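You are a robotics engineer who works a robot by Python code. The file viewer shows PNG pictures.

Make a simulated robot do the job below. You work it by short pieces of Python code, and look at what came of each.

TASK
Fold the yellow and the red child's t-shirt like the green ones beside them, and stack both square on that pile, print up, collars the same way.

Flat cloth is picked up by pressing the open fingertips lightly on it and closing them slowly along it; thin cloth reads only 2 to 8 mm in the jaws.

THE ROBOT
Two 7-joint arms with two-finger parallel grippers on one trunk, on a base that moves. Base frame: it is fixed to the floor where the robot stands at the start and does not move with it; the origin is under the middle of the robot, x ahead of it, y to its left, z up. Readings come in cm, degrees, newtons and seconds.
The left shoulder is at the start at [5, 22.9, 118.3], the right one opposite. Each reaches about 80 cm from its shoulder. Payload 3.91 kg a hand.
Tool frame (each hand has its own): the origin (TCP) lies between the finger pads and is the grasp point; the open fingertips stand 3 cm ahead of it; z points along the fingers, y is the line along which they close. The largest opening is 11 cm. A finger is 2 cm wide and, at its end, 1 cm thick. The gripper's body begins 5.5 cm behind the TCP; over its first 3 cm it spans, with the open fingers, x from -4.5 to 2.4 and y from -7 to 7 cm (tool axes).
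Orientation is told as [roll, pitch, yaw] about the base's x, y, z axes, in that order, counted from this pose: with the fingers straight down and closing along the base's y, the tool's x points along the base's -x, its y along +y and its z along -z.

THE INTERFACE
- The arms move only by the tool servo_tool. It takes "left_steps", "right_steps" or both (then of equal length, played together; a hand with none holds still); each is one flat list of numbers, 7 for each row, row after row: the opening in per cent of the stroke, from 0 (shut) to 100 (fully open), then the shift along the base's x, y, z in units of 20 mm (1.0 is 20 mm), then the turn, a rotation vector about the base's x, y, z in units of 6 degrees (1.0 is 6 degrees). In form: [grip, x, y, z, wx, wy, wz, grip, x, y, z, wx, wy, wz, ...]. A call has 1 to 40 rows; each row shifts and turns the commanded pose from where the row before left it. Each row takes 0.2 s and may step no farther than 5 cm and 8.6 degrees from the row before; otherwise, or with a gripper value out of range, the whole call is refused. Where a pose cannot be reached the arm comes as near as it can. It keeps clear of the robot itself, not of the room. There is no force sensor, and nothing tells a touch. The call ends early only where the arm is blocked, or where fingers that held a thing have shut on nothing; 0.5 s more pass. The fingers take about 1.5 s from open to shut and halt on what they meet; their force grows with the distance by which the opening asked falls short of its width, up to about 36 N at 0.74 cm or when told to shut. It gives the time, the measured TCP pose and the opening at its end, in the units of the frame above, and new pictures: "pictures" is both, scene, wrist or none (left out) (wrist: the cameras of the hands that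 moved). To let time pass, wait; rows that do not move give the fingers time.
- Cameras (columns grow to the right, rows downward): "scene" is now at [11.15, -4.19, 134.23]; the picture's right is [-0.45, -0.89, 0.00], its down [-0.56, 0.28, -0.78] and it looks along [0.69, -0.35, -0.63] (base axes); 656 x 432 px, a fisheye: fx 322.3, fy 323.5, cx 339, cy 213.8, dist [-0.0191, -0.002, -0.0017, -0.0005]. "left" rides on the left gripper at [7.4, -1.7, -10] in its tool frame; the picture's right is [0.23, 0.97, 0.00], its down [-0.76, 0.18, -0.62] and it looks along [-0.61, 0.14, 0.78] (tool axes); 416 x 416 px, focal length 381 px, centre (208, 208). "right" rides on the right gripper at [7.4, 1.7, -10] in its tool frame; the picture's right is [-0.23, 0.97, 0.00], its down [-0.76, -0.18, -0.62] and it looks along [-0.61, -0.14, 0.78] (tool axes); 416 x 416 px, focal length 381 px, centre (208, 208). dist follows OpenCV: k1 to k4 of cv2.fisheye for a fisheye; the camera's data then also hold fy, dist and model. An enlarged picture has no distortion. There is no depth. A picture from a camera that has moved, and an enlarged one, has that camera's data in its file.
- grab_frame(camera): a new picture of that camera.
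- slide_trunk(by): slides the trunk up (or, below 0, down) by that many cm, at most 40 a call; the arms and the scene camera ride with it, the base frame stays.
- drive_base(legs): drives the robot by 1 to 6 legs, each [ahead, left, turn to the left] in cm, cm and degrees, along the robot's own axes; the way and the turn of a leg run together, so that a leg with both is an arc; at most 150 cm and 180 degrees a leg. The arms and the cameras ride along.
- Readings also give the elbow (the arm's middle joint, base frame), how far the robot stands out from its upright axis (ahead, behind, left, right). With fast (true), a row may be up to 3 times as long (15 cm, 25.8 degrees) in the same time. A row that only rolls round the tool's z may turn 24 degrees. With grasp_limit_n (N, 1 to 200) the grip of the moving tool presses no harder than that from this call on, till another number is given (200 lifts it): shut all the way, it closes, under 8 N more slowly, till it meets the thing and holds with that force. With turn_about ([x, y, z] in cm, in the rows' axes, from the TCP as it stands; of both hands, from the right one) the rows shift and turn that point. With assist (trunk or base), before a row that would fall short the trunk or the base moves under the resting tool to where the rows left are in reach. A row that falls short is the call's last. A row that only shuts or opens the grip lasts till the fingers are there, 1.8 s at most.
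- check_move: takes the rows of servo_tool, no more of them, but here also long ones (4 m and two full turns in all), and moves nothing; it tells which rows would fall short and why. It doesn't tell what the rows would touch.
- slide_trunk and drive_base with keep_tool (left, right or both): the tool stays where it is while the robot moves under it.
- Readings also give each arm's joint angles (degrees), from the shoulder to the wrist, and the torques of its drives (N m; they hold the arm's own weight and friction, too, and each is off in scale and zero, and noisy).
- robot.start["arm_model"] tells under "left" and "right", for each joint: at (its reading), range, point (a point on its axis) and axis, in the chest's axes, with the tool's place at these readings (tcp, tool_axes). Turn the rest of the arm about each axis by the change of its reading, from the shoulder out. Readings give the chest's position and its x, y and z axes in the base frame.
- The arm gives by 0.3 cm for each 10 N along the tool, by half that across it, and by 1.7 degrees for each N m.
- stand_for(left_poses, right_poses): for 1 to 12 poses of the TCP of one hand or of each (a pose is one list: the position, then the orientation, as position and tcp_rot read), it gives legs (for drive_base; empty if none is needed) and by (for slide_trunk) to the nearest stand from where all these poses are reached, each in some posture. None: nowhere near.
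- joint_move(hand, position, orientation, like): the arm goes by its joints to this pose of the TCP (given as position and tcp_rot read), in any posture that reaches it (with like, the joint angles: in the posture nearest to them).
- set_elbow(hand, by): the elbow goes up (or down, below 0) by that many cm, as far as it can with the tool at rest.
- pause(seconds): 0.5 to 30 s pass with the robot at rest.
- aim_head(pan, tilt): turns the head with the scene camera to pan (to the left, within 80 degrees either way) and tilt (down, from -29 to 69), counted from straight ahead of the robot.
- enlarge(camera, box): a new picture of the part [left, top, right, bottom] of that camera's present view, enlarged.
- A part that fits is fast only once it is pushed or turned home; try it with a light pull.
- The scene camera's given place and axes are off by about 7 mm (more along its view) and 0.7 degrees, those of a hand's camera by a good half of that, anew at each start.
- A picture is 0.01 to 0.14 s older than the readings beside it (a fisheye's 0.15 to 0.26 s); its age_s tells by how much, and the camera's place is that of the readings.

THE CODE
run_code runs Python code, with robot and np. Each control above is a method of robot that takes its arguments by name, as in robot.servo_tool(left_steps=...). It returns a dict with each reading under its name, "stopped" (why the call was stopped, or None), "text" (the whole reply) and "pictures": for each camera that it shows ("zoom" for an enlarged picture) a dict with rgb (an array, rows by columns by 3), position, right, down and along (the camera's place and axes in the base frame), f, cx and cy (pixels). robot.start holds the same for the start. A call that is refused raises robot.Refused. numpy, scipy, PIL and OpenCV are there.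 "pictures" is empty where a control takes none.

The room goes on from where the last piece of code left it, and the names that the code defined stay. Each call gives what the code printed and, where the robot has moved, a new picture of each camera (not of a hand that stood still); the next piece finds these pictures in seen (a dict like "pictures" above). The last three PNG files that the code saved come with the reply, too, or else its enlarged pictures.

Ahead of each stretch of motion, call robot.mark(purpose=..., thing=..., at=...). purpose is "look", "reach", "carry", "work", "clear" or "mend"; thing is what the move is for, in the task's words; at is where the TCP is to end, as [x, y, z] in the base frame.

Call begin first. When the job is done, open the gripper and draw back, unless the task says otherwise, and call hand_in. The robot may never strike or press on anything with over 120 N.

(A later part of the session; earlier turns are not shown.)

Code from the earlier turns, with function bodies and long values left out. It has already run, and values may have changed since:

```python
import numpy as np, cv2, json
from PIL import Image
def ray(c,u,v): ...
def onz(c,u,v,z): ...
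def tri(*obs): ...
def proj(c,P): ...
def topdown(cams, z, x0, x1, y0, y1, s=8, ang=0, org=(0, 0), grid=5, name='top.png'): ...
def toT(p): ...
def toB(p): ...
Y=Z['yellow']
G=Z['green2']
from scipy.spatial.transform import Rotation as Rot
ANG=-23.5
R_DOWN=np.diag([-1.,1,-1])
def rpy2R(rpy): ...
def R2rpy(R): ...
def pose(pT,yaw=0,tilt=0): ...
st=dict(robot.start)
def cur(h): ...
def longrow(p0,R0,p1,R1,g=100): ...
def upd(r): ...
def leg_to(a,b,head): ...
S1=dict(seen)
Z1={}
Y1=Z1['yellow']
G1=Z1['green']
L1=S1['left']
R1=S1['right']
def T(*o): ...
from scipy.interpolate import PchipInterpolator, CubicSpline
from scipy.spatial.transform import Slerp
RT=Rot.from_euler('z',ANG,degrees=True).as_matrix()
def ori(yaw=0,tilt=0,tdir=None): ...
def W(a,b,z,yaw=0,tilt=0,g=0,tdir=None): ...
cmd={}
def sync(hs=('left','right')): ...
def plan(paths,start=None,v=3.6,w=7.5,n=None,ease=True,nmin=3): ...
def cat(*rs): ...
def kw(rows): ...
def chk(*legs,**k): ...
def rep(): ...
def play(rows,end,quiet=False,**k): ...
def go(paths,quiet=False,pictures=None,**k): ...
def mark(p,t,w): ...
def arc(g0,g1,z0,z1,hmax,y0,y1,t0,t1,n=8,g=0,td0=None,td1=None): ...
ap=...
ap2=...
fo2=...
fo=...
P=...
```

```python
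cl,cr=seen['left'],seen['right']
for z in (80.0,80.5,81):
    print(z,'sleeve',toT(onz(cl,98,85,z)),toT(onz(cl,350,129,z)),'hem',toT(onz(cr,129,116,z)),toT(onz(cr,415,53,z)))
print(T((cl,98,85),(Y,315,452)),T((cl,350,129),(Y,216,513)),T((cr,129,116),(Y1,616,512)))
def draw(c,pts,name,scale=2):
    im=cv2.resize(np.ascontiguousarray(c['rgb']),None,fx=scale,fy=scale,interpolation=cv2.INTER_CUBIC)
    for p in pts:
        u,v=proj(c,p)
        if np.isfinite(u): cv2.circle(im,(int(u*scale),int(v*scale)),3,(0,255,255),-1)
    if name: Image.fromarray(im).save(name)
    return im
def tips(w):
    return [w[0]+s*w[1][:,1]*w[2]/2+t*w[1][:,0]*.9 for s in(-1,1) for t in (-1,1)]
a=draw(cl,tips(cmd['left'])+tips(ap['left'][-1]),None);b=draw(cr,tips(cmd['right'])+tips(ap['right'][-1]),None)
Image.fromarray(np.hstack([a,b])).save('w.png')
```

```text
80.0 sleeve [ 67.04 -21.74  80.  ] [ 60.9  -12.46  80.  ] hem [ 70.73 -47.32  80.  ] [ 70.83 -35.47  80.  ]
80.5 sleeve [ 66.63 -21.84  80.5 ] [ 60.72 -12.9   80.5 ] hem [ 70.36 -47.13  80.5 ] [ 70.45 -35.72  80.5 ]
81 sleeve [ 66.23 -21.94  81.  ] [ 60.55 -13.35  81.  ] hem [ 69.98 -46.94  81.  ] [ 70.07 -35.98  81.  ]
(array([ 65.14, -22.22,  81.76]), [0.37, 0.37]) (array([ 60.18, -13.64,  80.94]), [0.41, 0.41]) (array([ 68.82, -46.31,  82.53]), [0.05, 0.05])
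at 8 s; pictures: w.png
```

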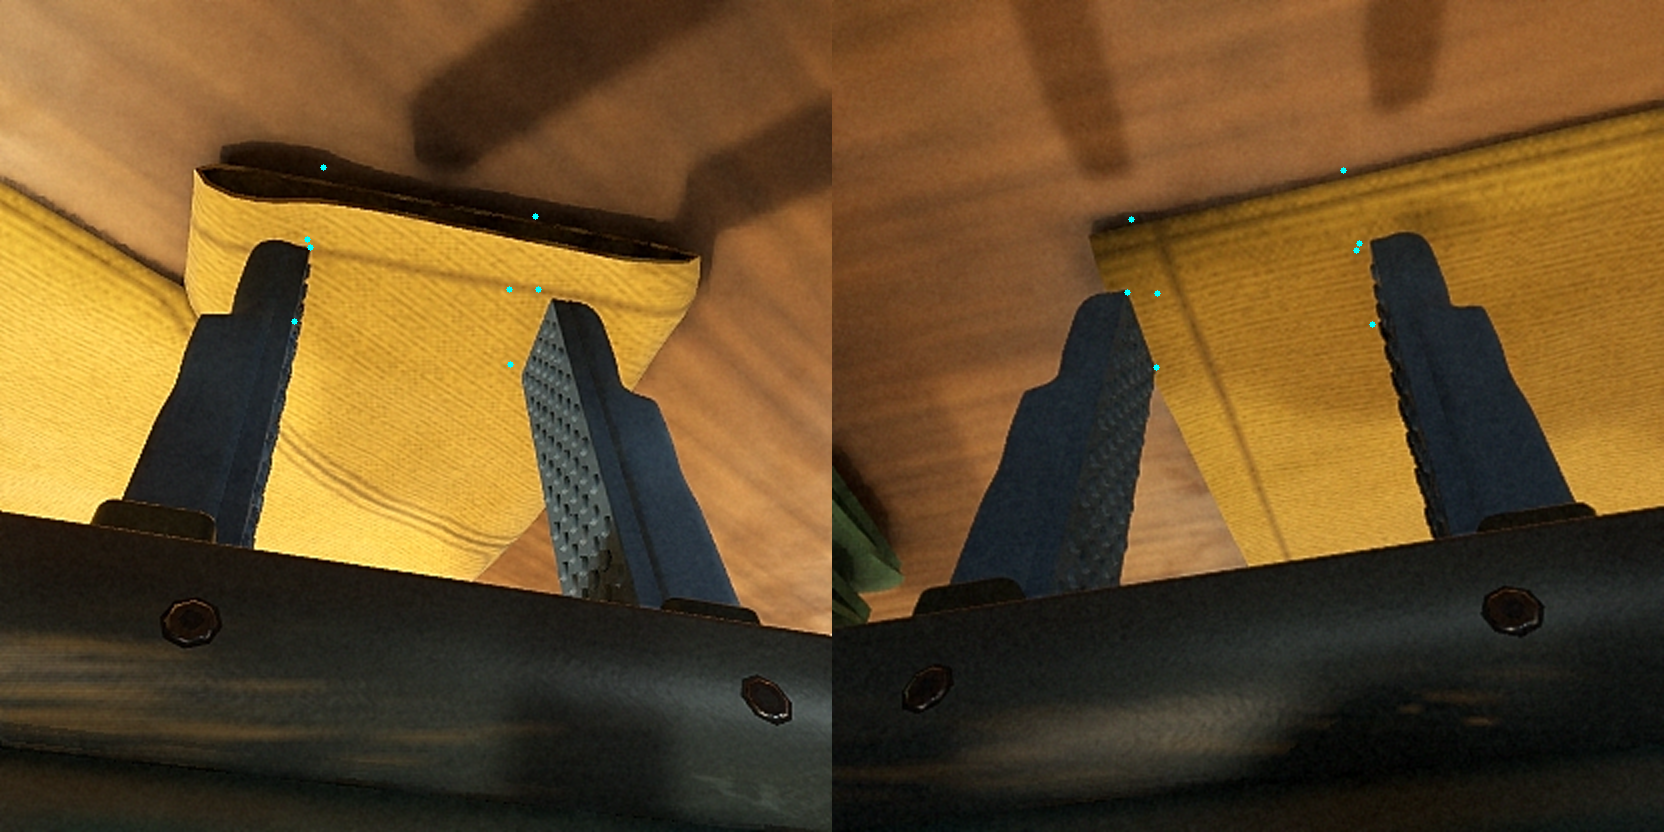

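```python
GL=(65.3,-17.1);GR=(72.1,-43.8)
P=dict(left=[W(*GL,80.6,30,15,4.5)],right=[W(*GR,80.6,0,15,4.5)])
mark('reach','yellow t-shirt',P['left'][-1])
r=go(P)
```

```text
left tipT [ 65.29 -17.11  80.81] low 80.58 err [-0.01 -0.01 -0.02] rot 0.3 w 4.51 
   q [76.5, 23.1, -115.1, 128.1, 51.1, -87.1, 143.4] tq [11.03, 1.03, 4.78, 1.48, 0.05, -0.16, 0.22] elb [ 69.31   7.36 110.71]
right tipT [ 72.1  -43.78  80.88] low 80.65 err [-0.    0.02  0.05] rot 0.3 w 4.51 
   q [36.9, 49.7, -67.1, 127.6, -141.6, 88.1, -110.1] tq [7.43, 4.22, 3.47, 4.29, -0.19, -0.08, -0.01] elb [ 54.6  -71.35 101.69]
t 9.6 stopped None chest z 118.35
at 10 s; pictures: scene, right, left
```

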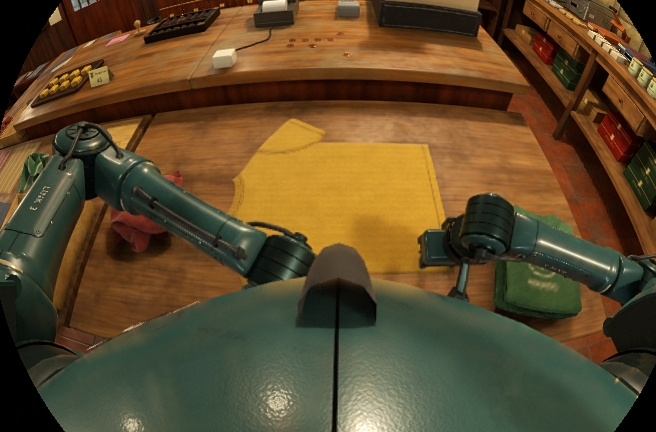

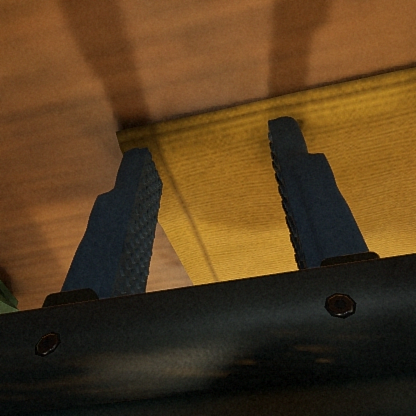

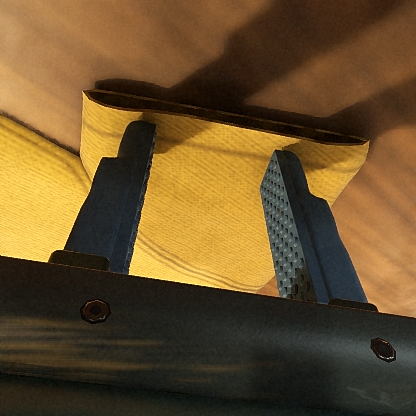

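```python
P=dict(left=[W(*GL,80.1,30,15,4.5)],right=[W(*GR,80.1,0,15,4.5)])
r=go(P,n=2,ease=False)
```

```text
left tipT [ 65.28 -17.12  80.52] low 80.28 err [-0.02 -0.02  0.18] rot 0.4 w 4.51 
   q [76.1, 23.0, -115.4, 127.7, 50.5, -86.8, 143.4] tq [9.78, 0.98, 3.85, 0.89, 0.03, 0.0, 0.23] elb [ 69.31   7.35 110.5 ]
right tipT [ 72.13 -43.77  80.74] low 80.51 err [0.03 0.03 0.41] rot 0.3 w 4.51 
   q [36.8, 49.6, -67.3, 127.3, -142.1, 87.9, -110.2] tq [5.08, 3.31, 1.74, 2.05, -0.09, -0.2, 0.06] elb [ 54.6  -71.35 101.69]
t 10.2 stopped None chest z 118.38
at 10 s; pictures: scene, left
```

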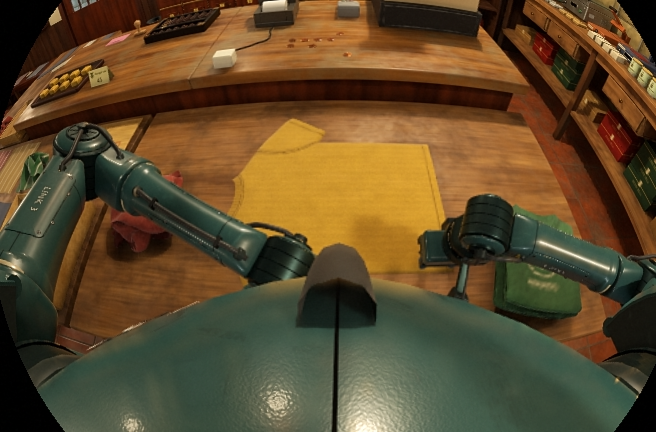

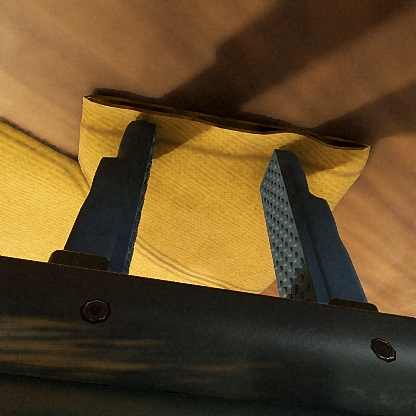

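```python
mark('work','yellow t-shirt',cmd['left'])
GR2=(72.1,-41.9)
P=dict(left=[W(*GL,80.1,30,15,0)],right=[W(*GR2,80.3,0,15,0)])
rows,end=plan(P,n=9,ease=False)
rows={h:np.vstack([x,np.zeros((1,7))]) for h,x in rows.items()}
r=play(rows,end)
```

```text
left tipT [ 65.25 -17.16  80.52] low 80.28 err [-0.05 -0.06  0.18] rot 0.4 w 0.48 
   q [76.0, 22.9, -115.3, 127.7, 50.6, -87.0, 143.2] tq [10.19, 0.85, 4.11, 1.27, 0.14, 0.01, 0.24] elb [ 69.31   7.35 110.5 ]
right tipT [ 72.12 -42.    80.76] low 80.52 err [ 0.02 -0.1   0.22] rot 0.5 w 0.41 
   q [37.3, 46.3, -68.2, 126.9, -143.4, 89.9, -108.5] tq [6.57, 2.24, 2.3, 3.15, 0.03, -0.2, 0.06] elb [ 55.49 -69.97 100.71]
t 12.3 stopped None chest z 118.35
at 12 s; pictures: scene, right, left
```

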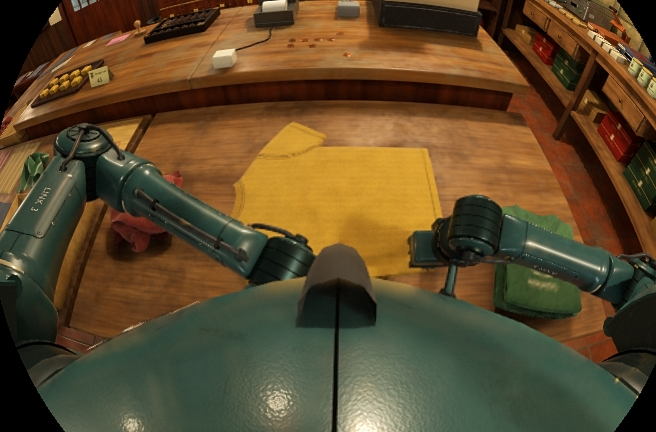

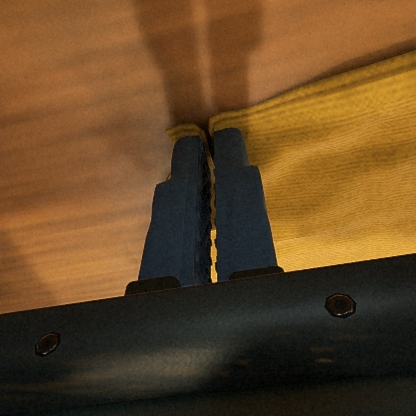

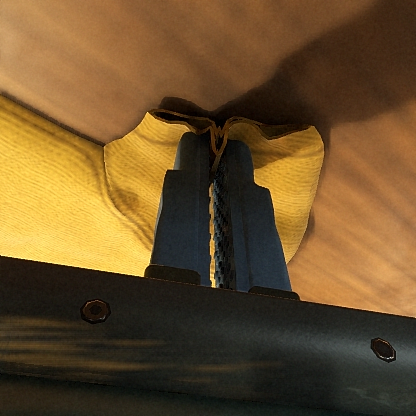

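```python
def look(box=[200,95,480,300],z=80.5,rng=(60,118,-55,5),s=12,name='top.png'):
    c=robot.enlarge(camera='scene',box=box)['pictures']['zoom']
    topdown([c],z,*rng,s=s,ang=ANG,name=name); return c
c=look()
```

```text
at 14 s; pictures: top.png
```

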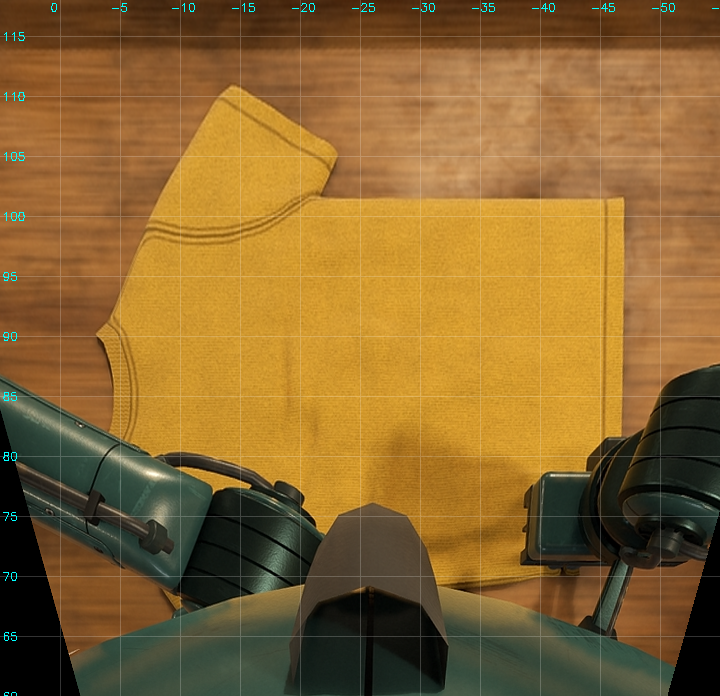

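```python
fo=dict(left=arc(GL,(87.5,-17.3),80.3,82.3,8.5,30,-25,15,-18),right=arc(GR2,(81.0,-41.9),80.5,82.0,3.8,0,0,15,-35))
mark('work','yellow t-shirt',fo['left'][-1])
r=go(fo,v=2.6,w=6)
c=look()
```

```text
left tipT [ 87.46 -17.28  82.62] low 82.35 err [-0.04  0.02  0.04] rot 0.3 w 0.44 
   q [80.2, 6.4, -103.7, 49.7, 97.9, -89.2, 18.3] tq [17.6, 1.5, 4.54, -0.91, 0.18, -0.19, 0.24] elb [ 71.66  -1.54 112.5 ]
right tipT [ 80.96 -41.98  82.53] low 82.01 err [-0.04 -0.08  0.01] rot 0.3 w 0.41 
   q [67.0, 20.1, -80.5, 56.1, -88.2, 107.3, -142.6] tq [13.38, -0.06, 3.77, 1.66, 0.43, 0.66, -0.01] elb [ 68.71 -57.68 106.9 ]
t 16.9 stopped None chest z 118.27
at 17 s; pictures: scene, right, left, top.png
```

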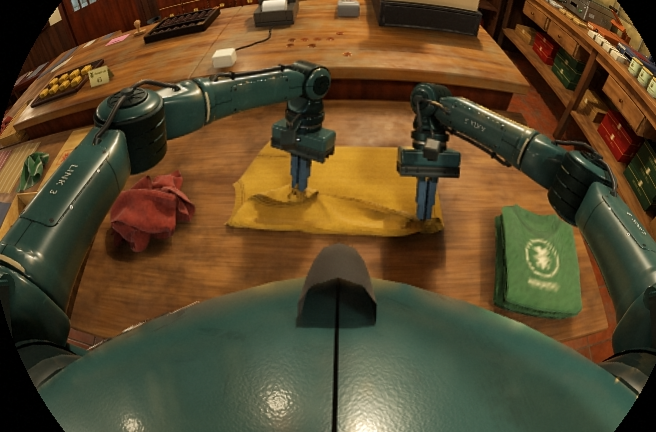

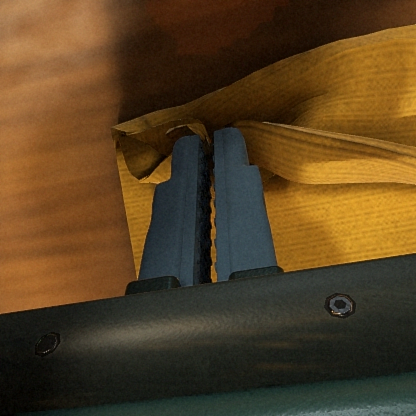

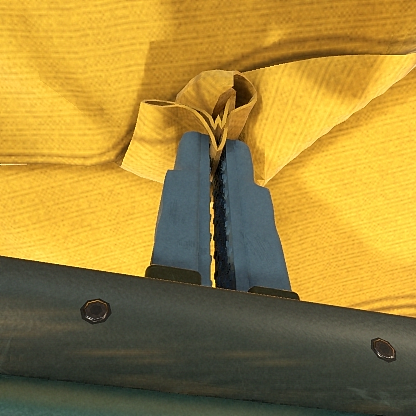

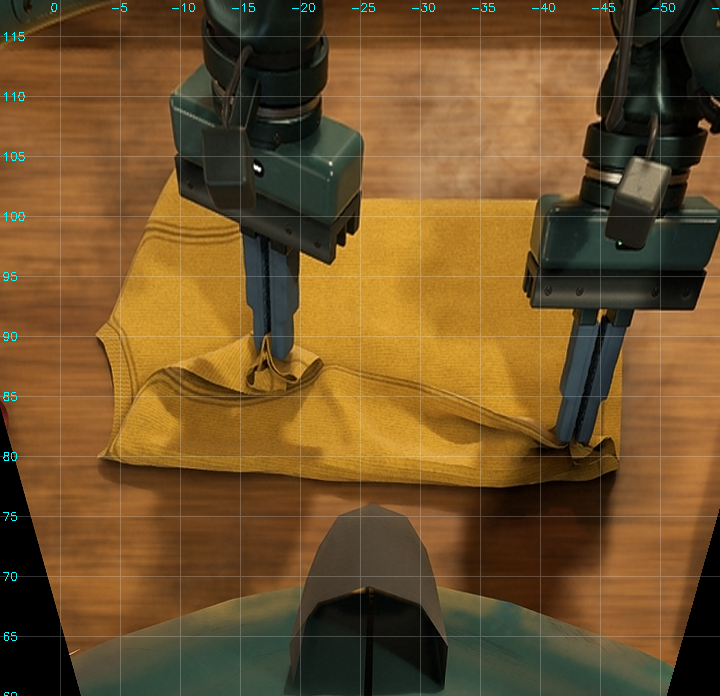

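```python
P=dict(left=[W(83,-17.3,87,-15,-28),W(79.5,-17.3,89.5,-10,-35),W(82.5,-17.3,87.5,-15,-38)],right=[W(79.8,-41.9,83,0,-40),W(78.6,-41.9,83.6,0,-45),W(79.2,-41.9,83,0,-50)])
chk(P)
mark('mend','yellow t-shirt',P['left'][-1])
r=go(P,v=2.2,w=6)
c=look()
```

```text
every row is in reach
left tipT [ 82.5  -17.33  88.1 ] low 87.54 err [-0.   -0.03  0.05] rot 0.3 w 0.44 
   q [80.6, 1.7, -101.2, 39.7, 108.3, -110.4, 24.7] tq [17.71, 1.61, 3.66, -0.98, 0.35, -0.45, 0.26] elb [ 71.72  -4.16 112.8 ]
right tipT [ 79.17 -41.96  83.69] low 83.0 err [-0.03 -0.06  0.  ] rot 0.2 w 0.41 
   q [70.6, 12.0, -93.1, 38.1, -73.2, 115.3, -151.1] tq [14.1, 0.17, 2.42, 1.15, 0.33, 0.71, -0.03] elb [ 70.1  -53.38 107.99]
t 19.2 stopped None chest z 118.29
at 19 s; pictures: scene, right, left, top.png
```

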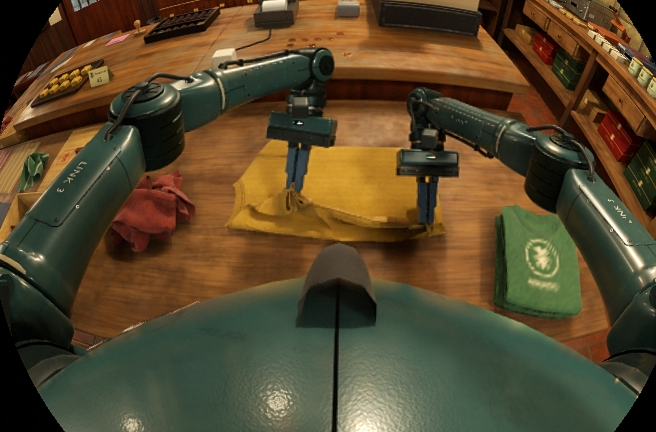

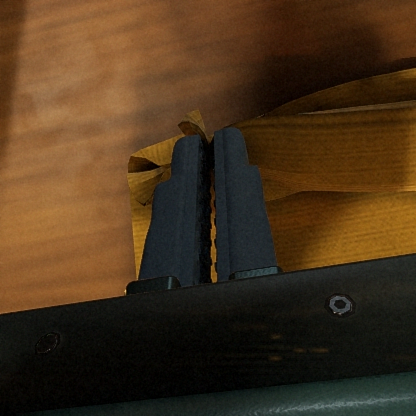

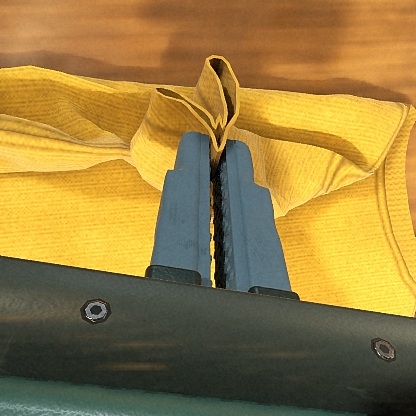

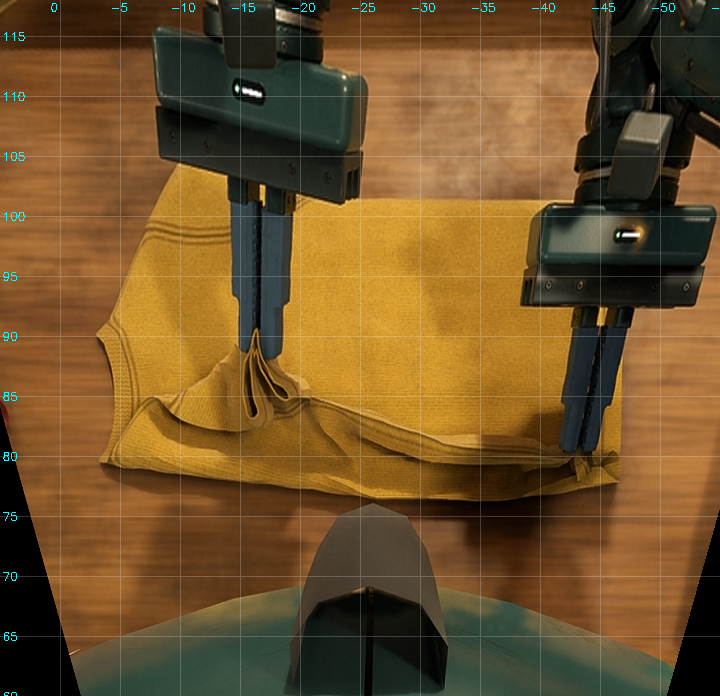

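```python
P=dict(left=[W(76,-17,89.7,0,-30),W(70,-16.5,87.5,10,-20)],right=[W(78.3,-41.9,83.8,0,-48),W(77.5,-41.9,84.0,0,-45)])
mark('mend','yellow t-shirt',P['left'][-1])
r=go(P,v=2.4,w=6)
c=look()
```

```text
left tipT [ 70.03 -16.49  87.84] low 87.53 err [0.03 0.01 0.03] rot 0.4 w 0.44 
   q [84.1, 34.0, -101.1, 107.0, 101.3, -80.0, 80.8] tq [13.11, 1.26, 6.14, -0.29, 0.6, -0.18, 0.22] elb [ 67.82  12.57 115.11]
right tipT [ 77.5  -41.91  84.64] low 84.0 err [-0.   -0.01  0.  ] rot 0.2 w 0.41 
   q [73.7, 20.7, -96.1, 57.2, -69.4, 108.0, -141.8] tq [14.06, 0.22, 3.84, 0.64, 0.49, 0.77, -0.06] elb [ 69.59 -57.95 109.7 ]
t 21.3 stopped None chest z 118.28
at 21 s; pictures: scene, right, left, top.png
```

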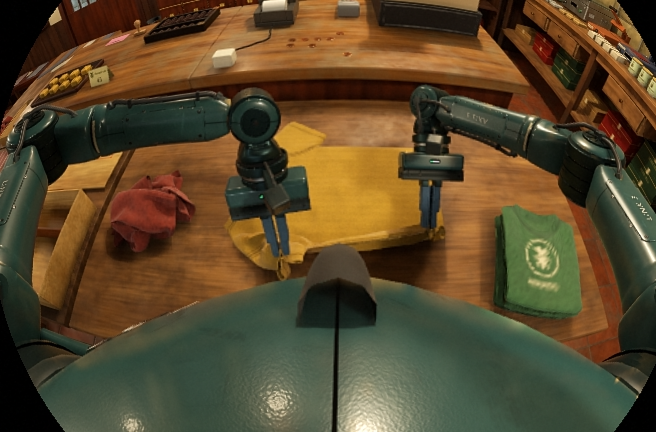

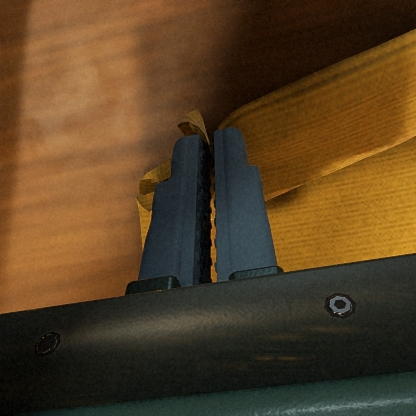

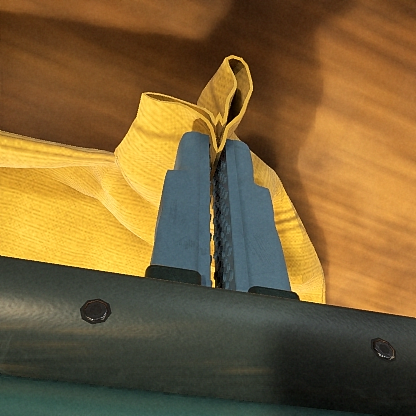

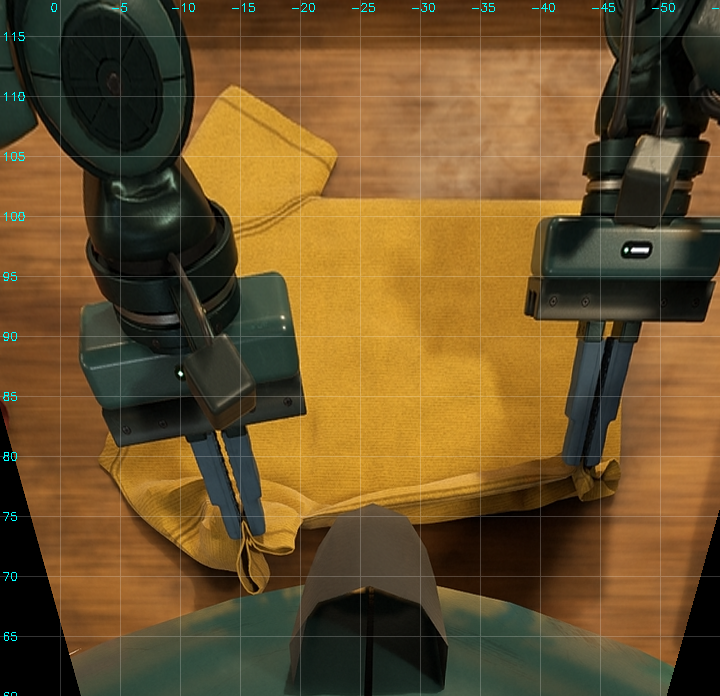

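```python
P=dict(left=[W(76,-15.2,88,5,-32),W(82,-15,86.5,0,-38)],right=[W(78.4,-41.9,83.6,0,-48),W(79.3,-41.9,82.8,0,-50)])
mark('work','yellow t-shirt',P['left'][-1])
r=go(P,v=2.2,w=6)
c=look()
```

```text
left tipT [ 82.09 -14.99  87.01] low 86.46 err [ 0.09  0.01 -0.04] rot 0.1 w 0.44 
   q [79.6, 11.0, -99.6, 47.4, 112.7, -105.2, 37.2] tq [17.08, 1.31, 4.06, -1.34, 0.34, -0.62, 0.24] elb [ 71.37   0.93 112.4 ]
right tipT [ 79.32 -41.95  83.51] low 82.82 err [ 0.02 -0.05  0.02] rot 0.1 w 0.41 
   q [71.8, 11.0, -97.4, 36.5, -69.8, 114.1, -152.2] tq [14.7, 0.72, 2.34, 0.67, 0.31, 0.85, 0.01] elb [ 70.32 -52.85 108.41]
t 23.6 stopped None chest z 118.27
at 24 s; pictures: scene, right, left, top.png
```

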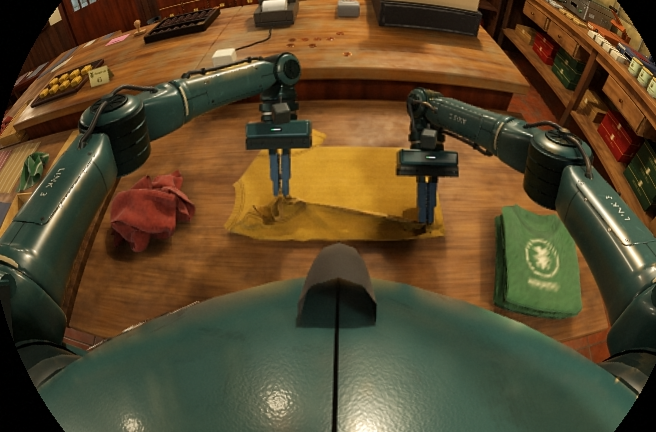

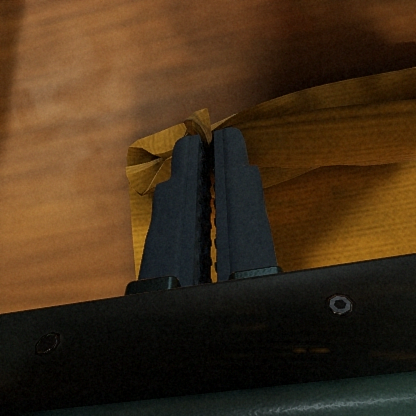

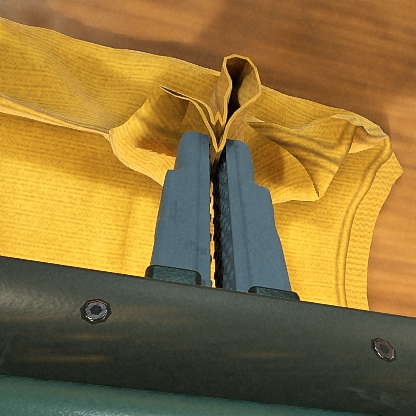

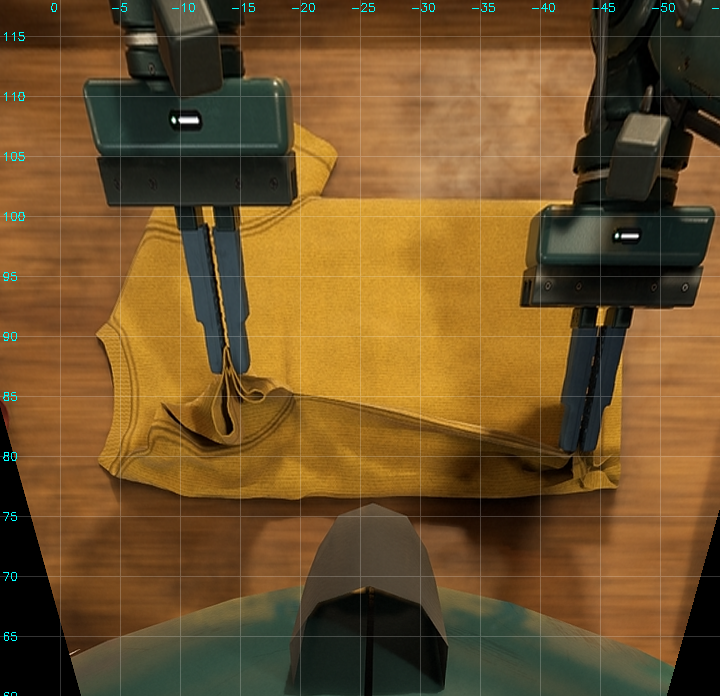

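```python
P=dict(left=[W(83,-15.3,86.3,0,-38,0),W(84.5,-15.8,86.3,0,-35,3),W(88,-16,89,-5,-22,4)],right=[W(79.6,-42,82.7,0,-50,0),W(80.5,-43,82.7,0,-47,3),W(84,-43.5,86,0,-33,4)])
mark('clear','yellow t-shirt',P['left'][-1])
r=go(P,v=2.2,w=6)
c=look()
```

```text
left tipT [ 88.06 -15.95  89.32] low 88.98 err [ 0.06  0.05 -0.01] rot 0.2 w 3.89 
   q [85.5, 9.1, -101.0, 47.1, 106.7, -97.2, 32.6] tq [17.32, 1.06, 4.52, -1.4, 0.39, -0.35, 0.21] elb [ 71.91  -0.15 115.6 ]
right tipT [ 84.02 -43.59  86.48] low 85.99 err [ 0.02 -0.09 -0.01] rot 0.3 w 3.89 
   q [78.8, 19.4, -96.2, 50.8, -74.7, 104.1, -147.7] tq [14.23, -0.48, 3.53, 0.22, 0.4, 0.7, -0.06] elb [ 70.39 -57.28 112.39]
t 25.5 stopped None chest z 118.39
at 25 s; pictures: scene, right, left, top.png
```

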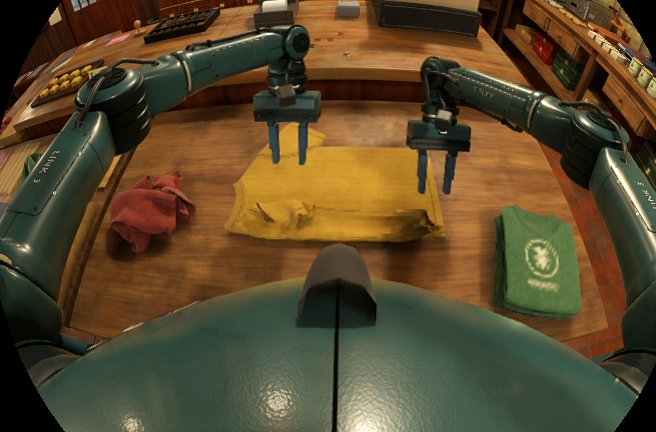

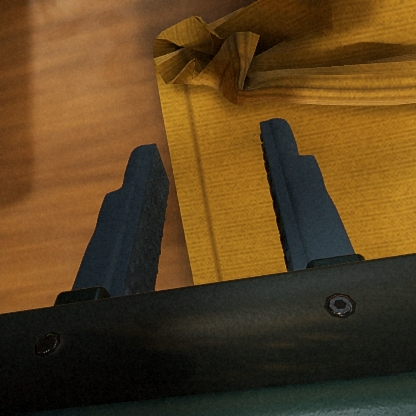

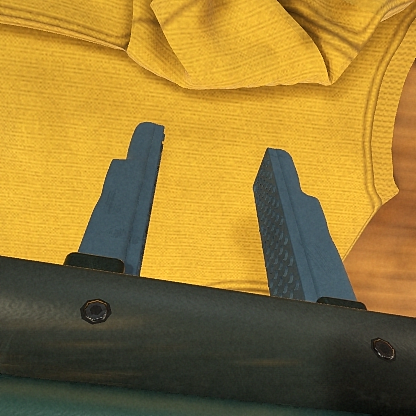

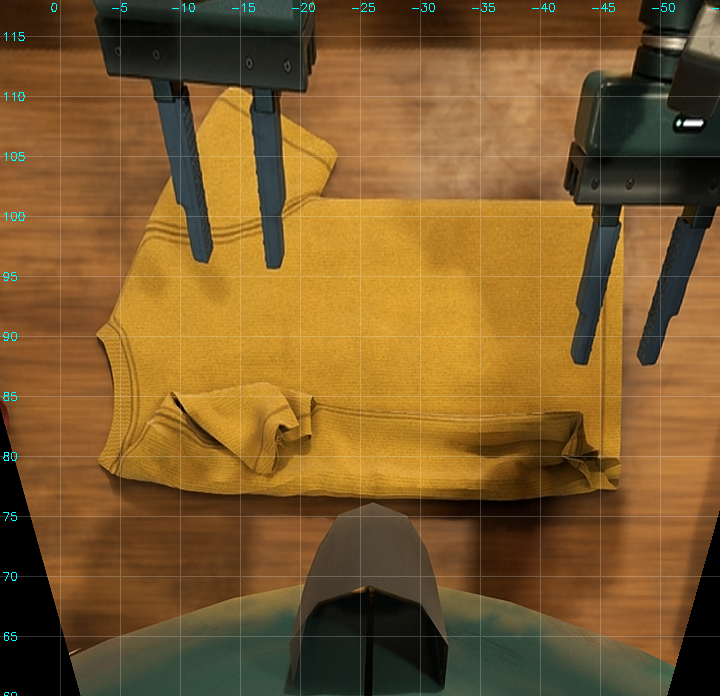

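```python
c1=robot.enlarge(camera='scene',box=[380,180,460,260])['pictures']['zoom']
c2=robot.enlarge(camera='scene',box=[225,170,325,260])['pictures']['zoom']
c3=robot.enlarge(camera='right',box=[130,0,300,140])['pictures']['zoom']
```

```text
at 25 s; pictures: 052_zoom.png, 053_zoom.png, 054_zoom.png
```

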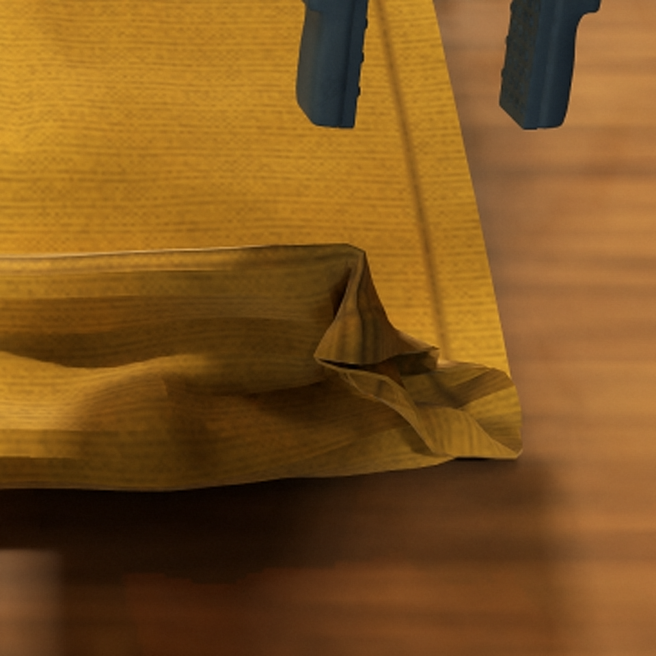

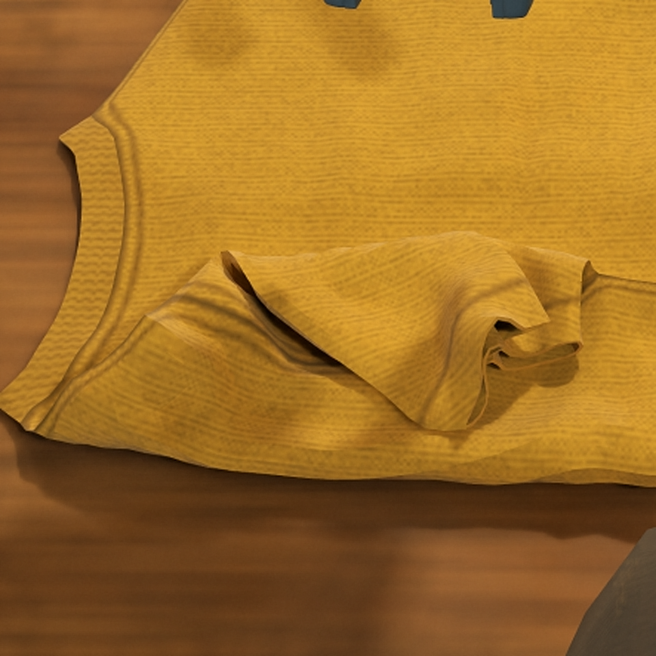

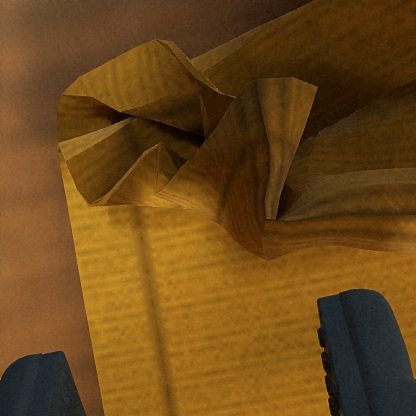

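```python
print(T((c1,315,358),(c3,317,85)))
print(T((c1,360,246),(c3,268,258)))
print(T((c1,438,350),(c3,160,143)))
print(T((c1,520,455),(c3,62,95)))
cl=seen['left']
print(T((c2,225,252),(cl,333,85)))
print(T((c2,465,231),(cl,185,87)))
print(T((c2,590,262),(cl,127,50)))
for a in (97,99,101,103):
    chk(dict(left=[W(a,-17,80.2,-90,0,3)])); chk(dict(right=[W(a,-45,80.4,90,0,3)]))
```

```text
(array([ 78.81, -40.89,  82.7 ]), [0.23, 0.23])
(array([ 81.86, -42.38,  83.1 ]), [0.22, 0.22])
(array([ 79.14, -44.03,  82.48]), [0.17, 0.17])
(array([ 77.16, -46.12,  80.79]), [0.17, 0.17])
(array([84.34, -9.17, 82.1 ]), [0.62, 0.62])
(array([ 85.57, -16.97,  81.24]), [0.14, 0.14])
(array([ 84.14, -20.69,  81.32]), [0.5, 0.5])
every row is in reach
right hand would fall short: row 1 (row 1: joint 7 at its end (1 is at the shoulder); short by 9.5 cm and 70.0 degrees; another posture of the arm reaches the last pose; with assist the robot looks for a place from which the rows are in reach)
left hand would fall short: row 1 (row 1: joint 4 at its end (1 is at the shoulder); short by 1.3 cm and 8.0 degrees; the last pose is in reach with the trunk moved by -5.0 cm; with assist the robot looks for a place from which the rows are in reach)
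right hand would fall short: row 1 (row 1: joint 7 at its end (1 is at the shoulder); short by 11.1 cm and 71.0 degrees; another posture of the arm reaches the last pose; with assist the robot looks for a place from which the rows are in reach)
left hand would fall short: row 1 (row 1: the arm is stretched; short by 5.7 cm and 33.0 degrees; no clear posture reaches the last pose from here; it does with the base 10.0 cm ahead and 0.0 to the left; it does with the tool turned by [-12.0, -28.0, 0.0] degrees about the base axes; with assist the robot looks for a place from which the rows are in reach)
right hand would fall short: row 1 (row 1: joint 7 at its end (1 is at the shoulder); short by 12.7 cm and 73.0 degrees; the last pose is in reach with the trunk moved by -5.0 cm; with assist the robot looks for a place from which the rows are in reach)
left hand would fall short: row 1 (row 1: the arm is stretched; short by 9.1 cm and 48.0 degrees; no clear posture reaches the last pose from here; it does with the base 10.0 cm ahead and 0.0 to the left; with assist the robot looks for a place from which the rows are in reach)
right hand would fall short: row 1 (row 1: joint 7 at its end (1 is at the shoulder); short by 14.4 cm and 74.0 degrees; no clear posture reaches the last pose from here; it does with the base 10.0 cm ahead and 0.0 to the left; it does with the tool turned by [-12.0, -28.0, 0.0] degrees about the base axes; with assist the robot looks for a place from which the rows are in reach)
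at 25 s; pictures: scene
```

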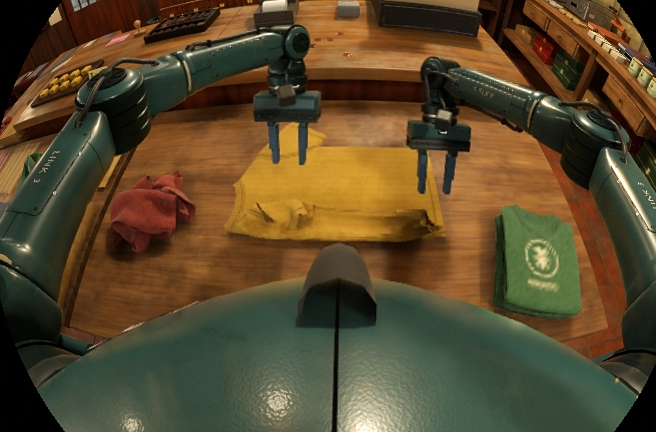

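```python
def spread(pin,z,yaw,w,sgn=-1,roll=3,tilt=0):
    """pin finger's inner edge stays at pin; the other finger lies along sgn*tool y, raised by roll"""
    R=ori(yaw,tilt); 
    R=Rot.from_rotvec(np.cross(sgn*R[:,1],[0,0,1])*np.radians(roll)).as_matrix()@R
    tip=toB([pin[0],pin[1],z+0.9*abs(R[2,0])])+sgn*R[:,1]*(w/2)+np.array([0,0,.5*np.sin(np.radians(roll))])
    return (tip,R,w)
def up(w,dz,g=None,da=0,db=0): return (w[0]+toB([da,db,dz]),w[1],w[2] if g is None else g)
pl,pr=(81.6,-12.8),(80.0,-36.8)
A=dict(left=[up(spread(pl,80.7,0,.8),4.5,da=1.5),spread(pl,80.7,0,.8)],right=[up(spread(pr,80.65,10,.8),4,db=-1),spread(pr,80.65,10,.8)])
B=dict(left=[spread(pl,80.7,0,11)],right=[spread(pr,80.65,10,11)])
chk(A,B)
mark('mend','yellow t-shirt',B['left'][-1])
r1,e1=plan(A,v=2.5); r2,e2=plan(B,start=e1,n=10,ease=False)
r=play(cat(r1,r2),e2)
c=look()
```

```text
every row is in reach
left tipT [ 81.64 -18.23  81.09] low 81.09 err [0.04 0.06 0.08] rot 0.4 w 10.99 
   q [82.2, 25.0, -107.5, 91.5, 82.7, -66.9, 68.9] tq [14.44, 1.68, 6.31, -0.28, 0.24, 0.19, 0.2] elb [ 69.68   8.27 113.81]
right tipT [ 80.97 -42.21  81.09] low 81.09 err [0.02 0.   0.13] rot 0.4 w 10.99 
   q [78.9, 36.7, -103.3, 97.6, -103.7, 73.8, -125.7] tq [11.07, 1.3, 3.62, 1.19, -0.26, 0.45, -0.04] elb [ 66.56 -65.82 112.8 ]
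t 29.6 stopped None chest z 118.28
at 30 s; pictures: scene, right, left, top.png
```

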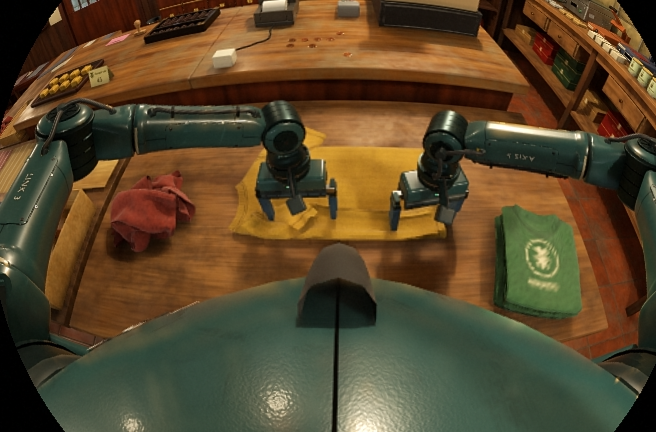

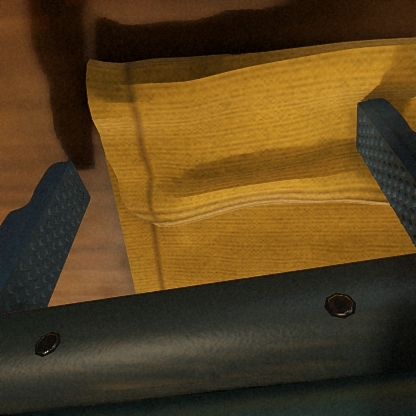

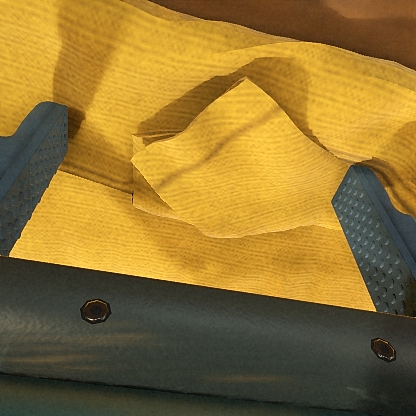

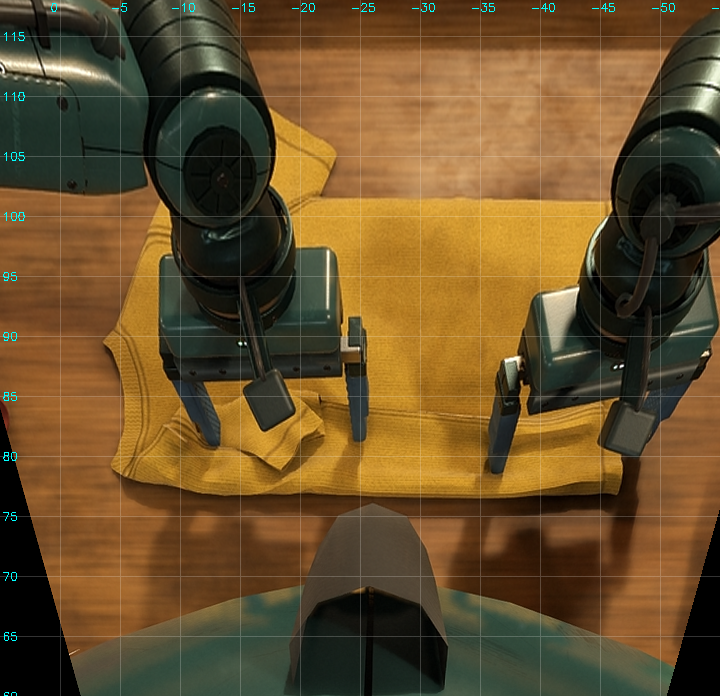

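```python
GL=(108.0,-17.9);GR=(101.0,-44.3)
P=dict(left=[up(cmd['left'],3,10.5,da=1),W(97,-18,87,-18,20,5),W(*GL,82.3,-32,33,3.6)],right=[up(cmd['right'],3,10.5,da=1),W(93,-43.5,86,3,8,5),W(*GR,82.4,0,16,3.6)])
chk(P,dict(left=[W(*GL,80.1,-32,33,3.6)],right=[W(*GR,80.3,0,16,3.6)]))
mark('reach','yellow t-shirt',P['left'][-1])
r=go(P)
c=look(name=None)
```

```text
every row is in reach
left tipT [108.06 -17.89  82.88] low 82.39 err [0.06 0.01 0.09] rot 0.4 w 3.74 
   q [73.2, 7.1, -90.0, 30.6, 89.8, -41.9, -11.4] tq [18.49, 1.6, 3.32, -0.08, 0.15, 0.59, 0.25] elb [ 70.78  -1.28 109.5 ]
right tipT [101.06 -44.42  82.71] low 82.47 err [ 0.06 -0.12  0.07] rot 0.2 w 3.55 
   q [77.9, 22.0, -96.6, 54.5, -102.6, 61.6, -142.9] tq [15.08, 0.05, 4.15, 0.27, -0.13, -0.17, 0.0] elb [ 69.9  -58.69 112.01]
t 32.4 stopped None chest z 118.41
at 32 s; pictures: scene, right, left, 070_zoom.png
```

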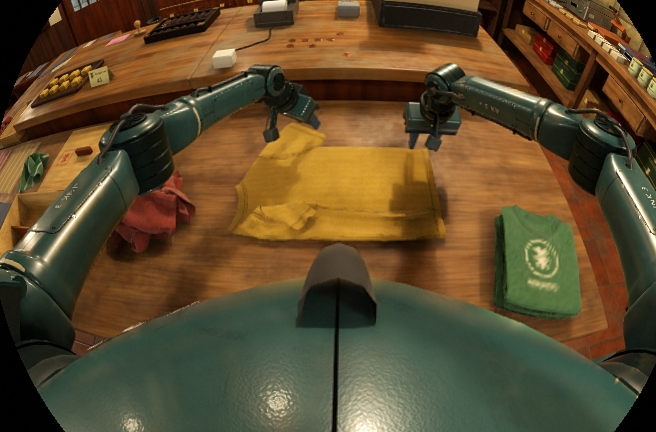

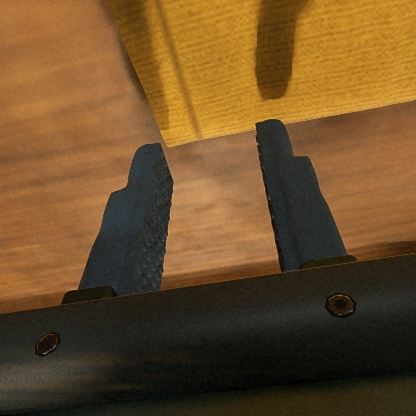

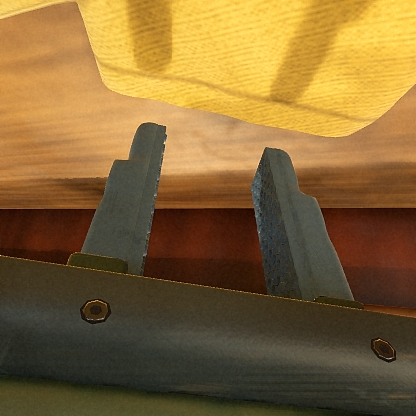

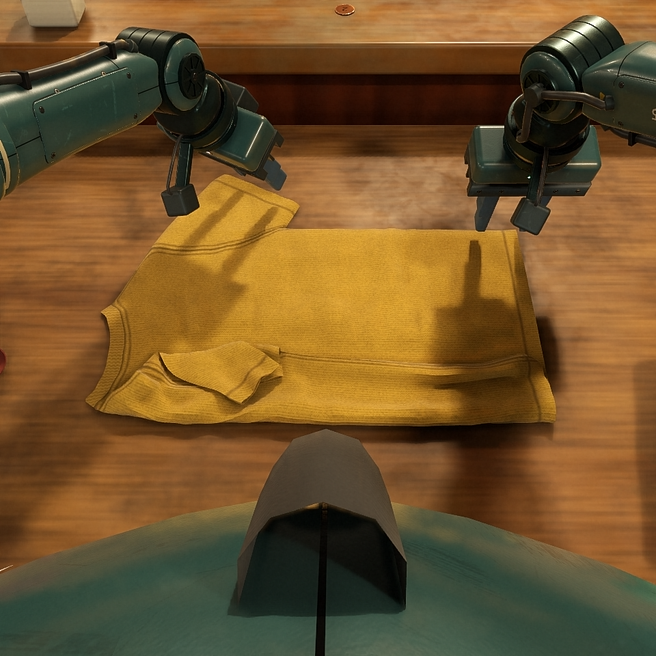

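```python
cl,cr=seen['left'],seen['right']
def oz(c,pts,z): return np.array([toT(onz(c,u,v,z)) for u,v in pts])
print(oz(cl,[(108,88),(345,137),(220,112)],80.75))
print(oz(cr,[(168,147),(415,107),(105,0)],80.8))
print(oz(c,[(299,207),(226,174),(516,230),(290,228),(101,312),(86,401),(553,421),(300,422)],80.6))
```

```text
[[106.14 -21.84  80.75]
 [111.38 -12.98  80.75]
 [108.58 -17.84  80.75]]
[[102.11 -46.45  80.8 ]
 [102.74 -35.72  80.8 ]
 [ 95.49 -46.42  80.8 ]]
[[104.91 -23.01  80.6 ]
 [110.63 -14.26  80.6 ]
 [101.19 -46.96  80.6 ]
 [101.51 -22.09  80.6 ]
 [ 89.49  -3.57  80.6 ]
 [ 79.    -4.23  80.6 ]
 [ 76.9  -46.27  80.6 ]
 [ 76.79 -23.73  80.6 ]]
at 32 s; pictures: none, as the robot has not moved
```

```python
def errz(h):
    p,R=cur(h); return (p+3*R[:,2]-cmd[h][0])[2]
def touch(hs,want=.17,step=.3,maxn=4):
    """lower until the arm gives a little; returns the height change that gives the wanted press"""
    for i in range(maxn):
        need=[h for h in hs if errz(h)<.11]
        if not need: break
        go({h:[up(cmd[h],-step)] for h in need},n=1,ease=False,quiet=True)
    print('press',{h:round(errz(h),2) for h in hs})
    return {h:max(0,errz(h)-want) for h in hs}
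def close(ends,n=8):
    rows,end=plan({h:[w] for h,w in ends.items()},n=n,ease=False)
    rows={h:np.vstack([x,np.zeros((1,7))]) for h,x in rows.items()}
    return play(rows,end)
GL=(107.7,-17.4);GR=(101.1,-43.7)
P=dict(left=[W(*GL,80.1,-32,33,3.6)],right=[W(*GR,80.3,0,16,3.6)])
mark('reach','yellow t-shirt',P['left'][-1])
r=go(P)
dz=touch(['left','right'])
mark('work','yellow t-shirt',cmd['left'])
r=close(dict(left=up(cmd['left'],dz['left'],0),right=up(cmd['right'],dz['right'],0,db=1.5)))
c=look()
```

```text
left tipT [107.71 -17.49  80.89] low 80.4 err [ 0.01 -0.09  0.3 ] rot 0.4 w 3.63 
   q [70.9, 6.1, -88.8, 27.7, 90.1, -40.3, -14.2] tq [16.68, 1.24, 2.69, -0.84, 0.19, 0.14, 0.22] elb [ 70.46  -1.74 108.3 ]
right tipT [101.2  -43.84  81.01] low 80.76 err [ 0.1  -0.14  0.46] rot 0.2 w 3.55 
   q [76.2, 19.8, -96.9, 51.2, -103.1, 59.8, -143.4] tq [12.13, -0.99, 2.67, 1.16, 0.32, -0.2, 0.01] elb [ 70.05 -57.52 110.99]
t 33.9 stopped None chest z 118.42
press {'left': np.float64(0.3), 'right': np.float64(0.46)}
left tipT [107.73 -17.44  80.9 ] low 80.41 err [ 0.03 -0.04  0.17] rot 0.1 w 0.44 
   q [71.1, 6.2, -89.0, 28.1, 89.6, -40.4, -13.6] tq [17.25, 1.26, 2.8, -0.08, 0.29, 0.25, 0.22] elb [ 70.55  -1.71 108.4 ]
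right tipT [101.14 -42.42  81.07] low 80.82 err [ 0.04 -0.22  0.23] rot 0.3 w 0.48 
   q [76.3, 18.5, -97.1, 51.4, -103.7, 59.9, -141.8] tq [13.99, -0.7, 3.29, 0.79, 0.05, -0.12, 0.03] elb [ 70.17 -56.83 111.01]
t 35.7 stopped None chest z 118.42
at 36 s; pictures: scene, right, left, top.png
```

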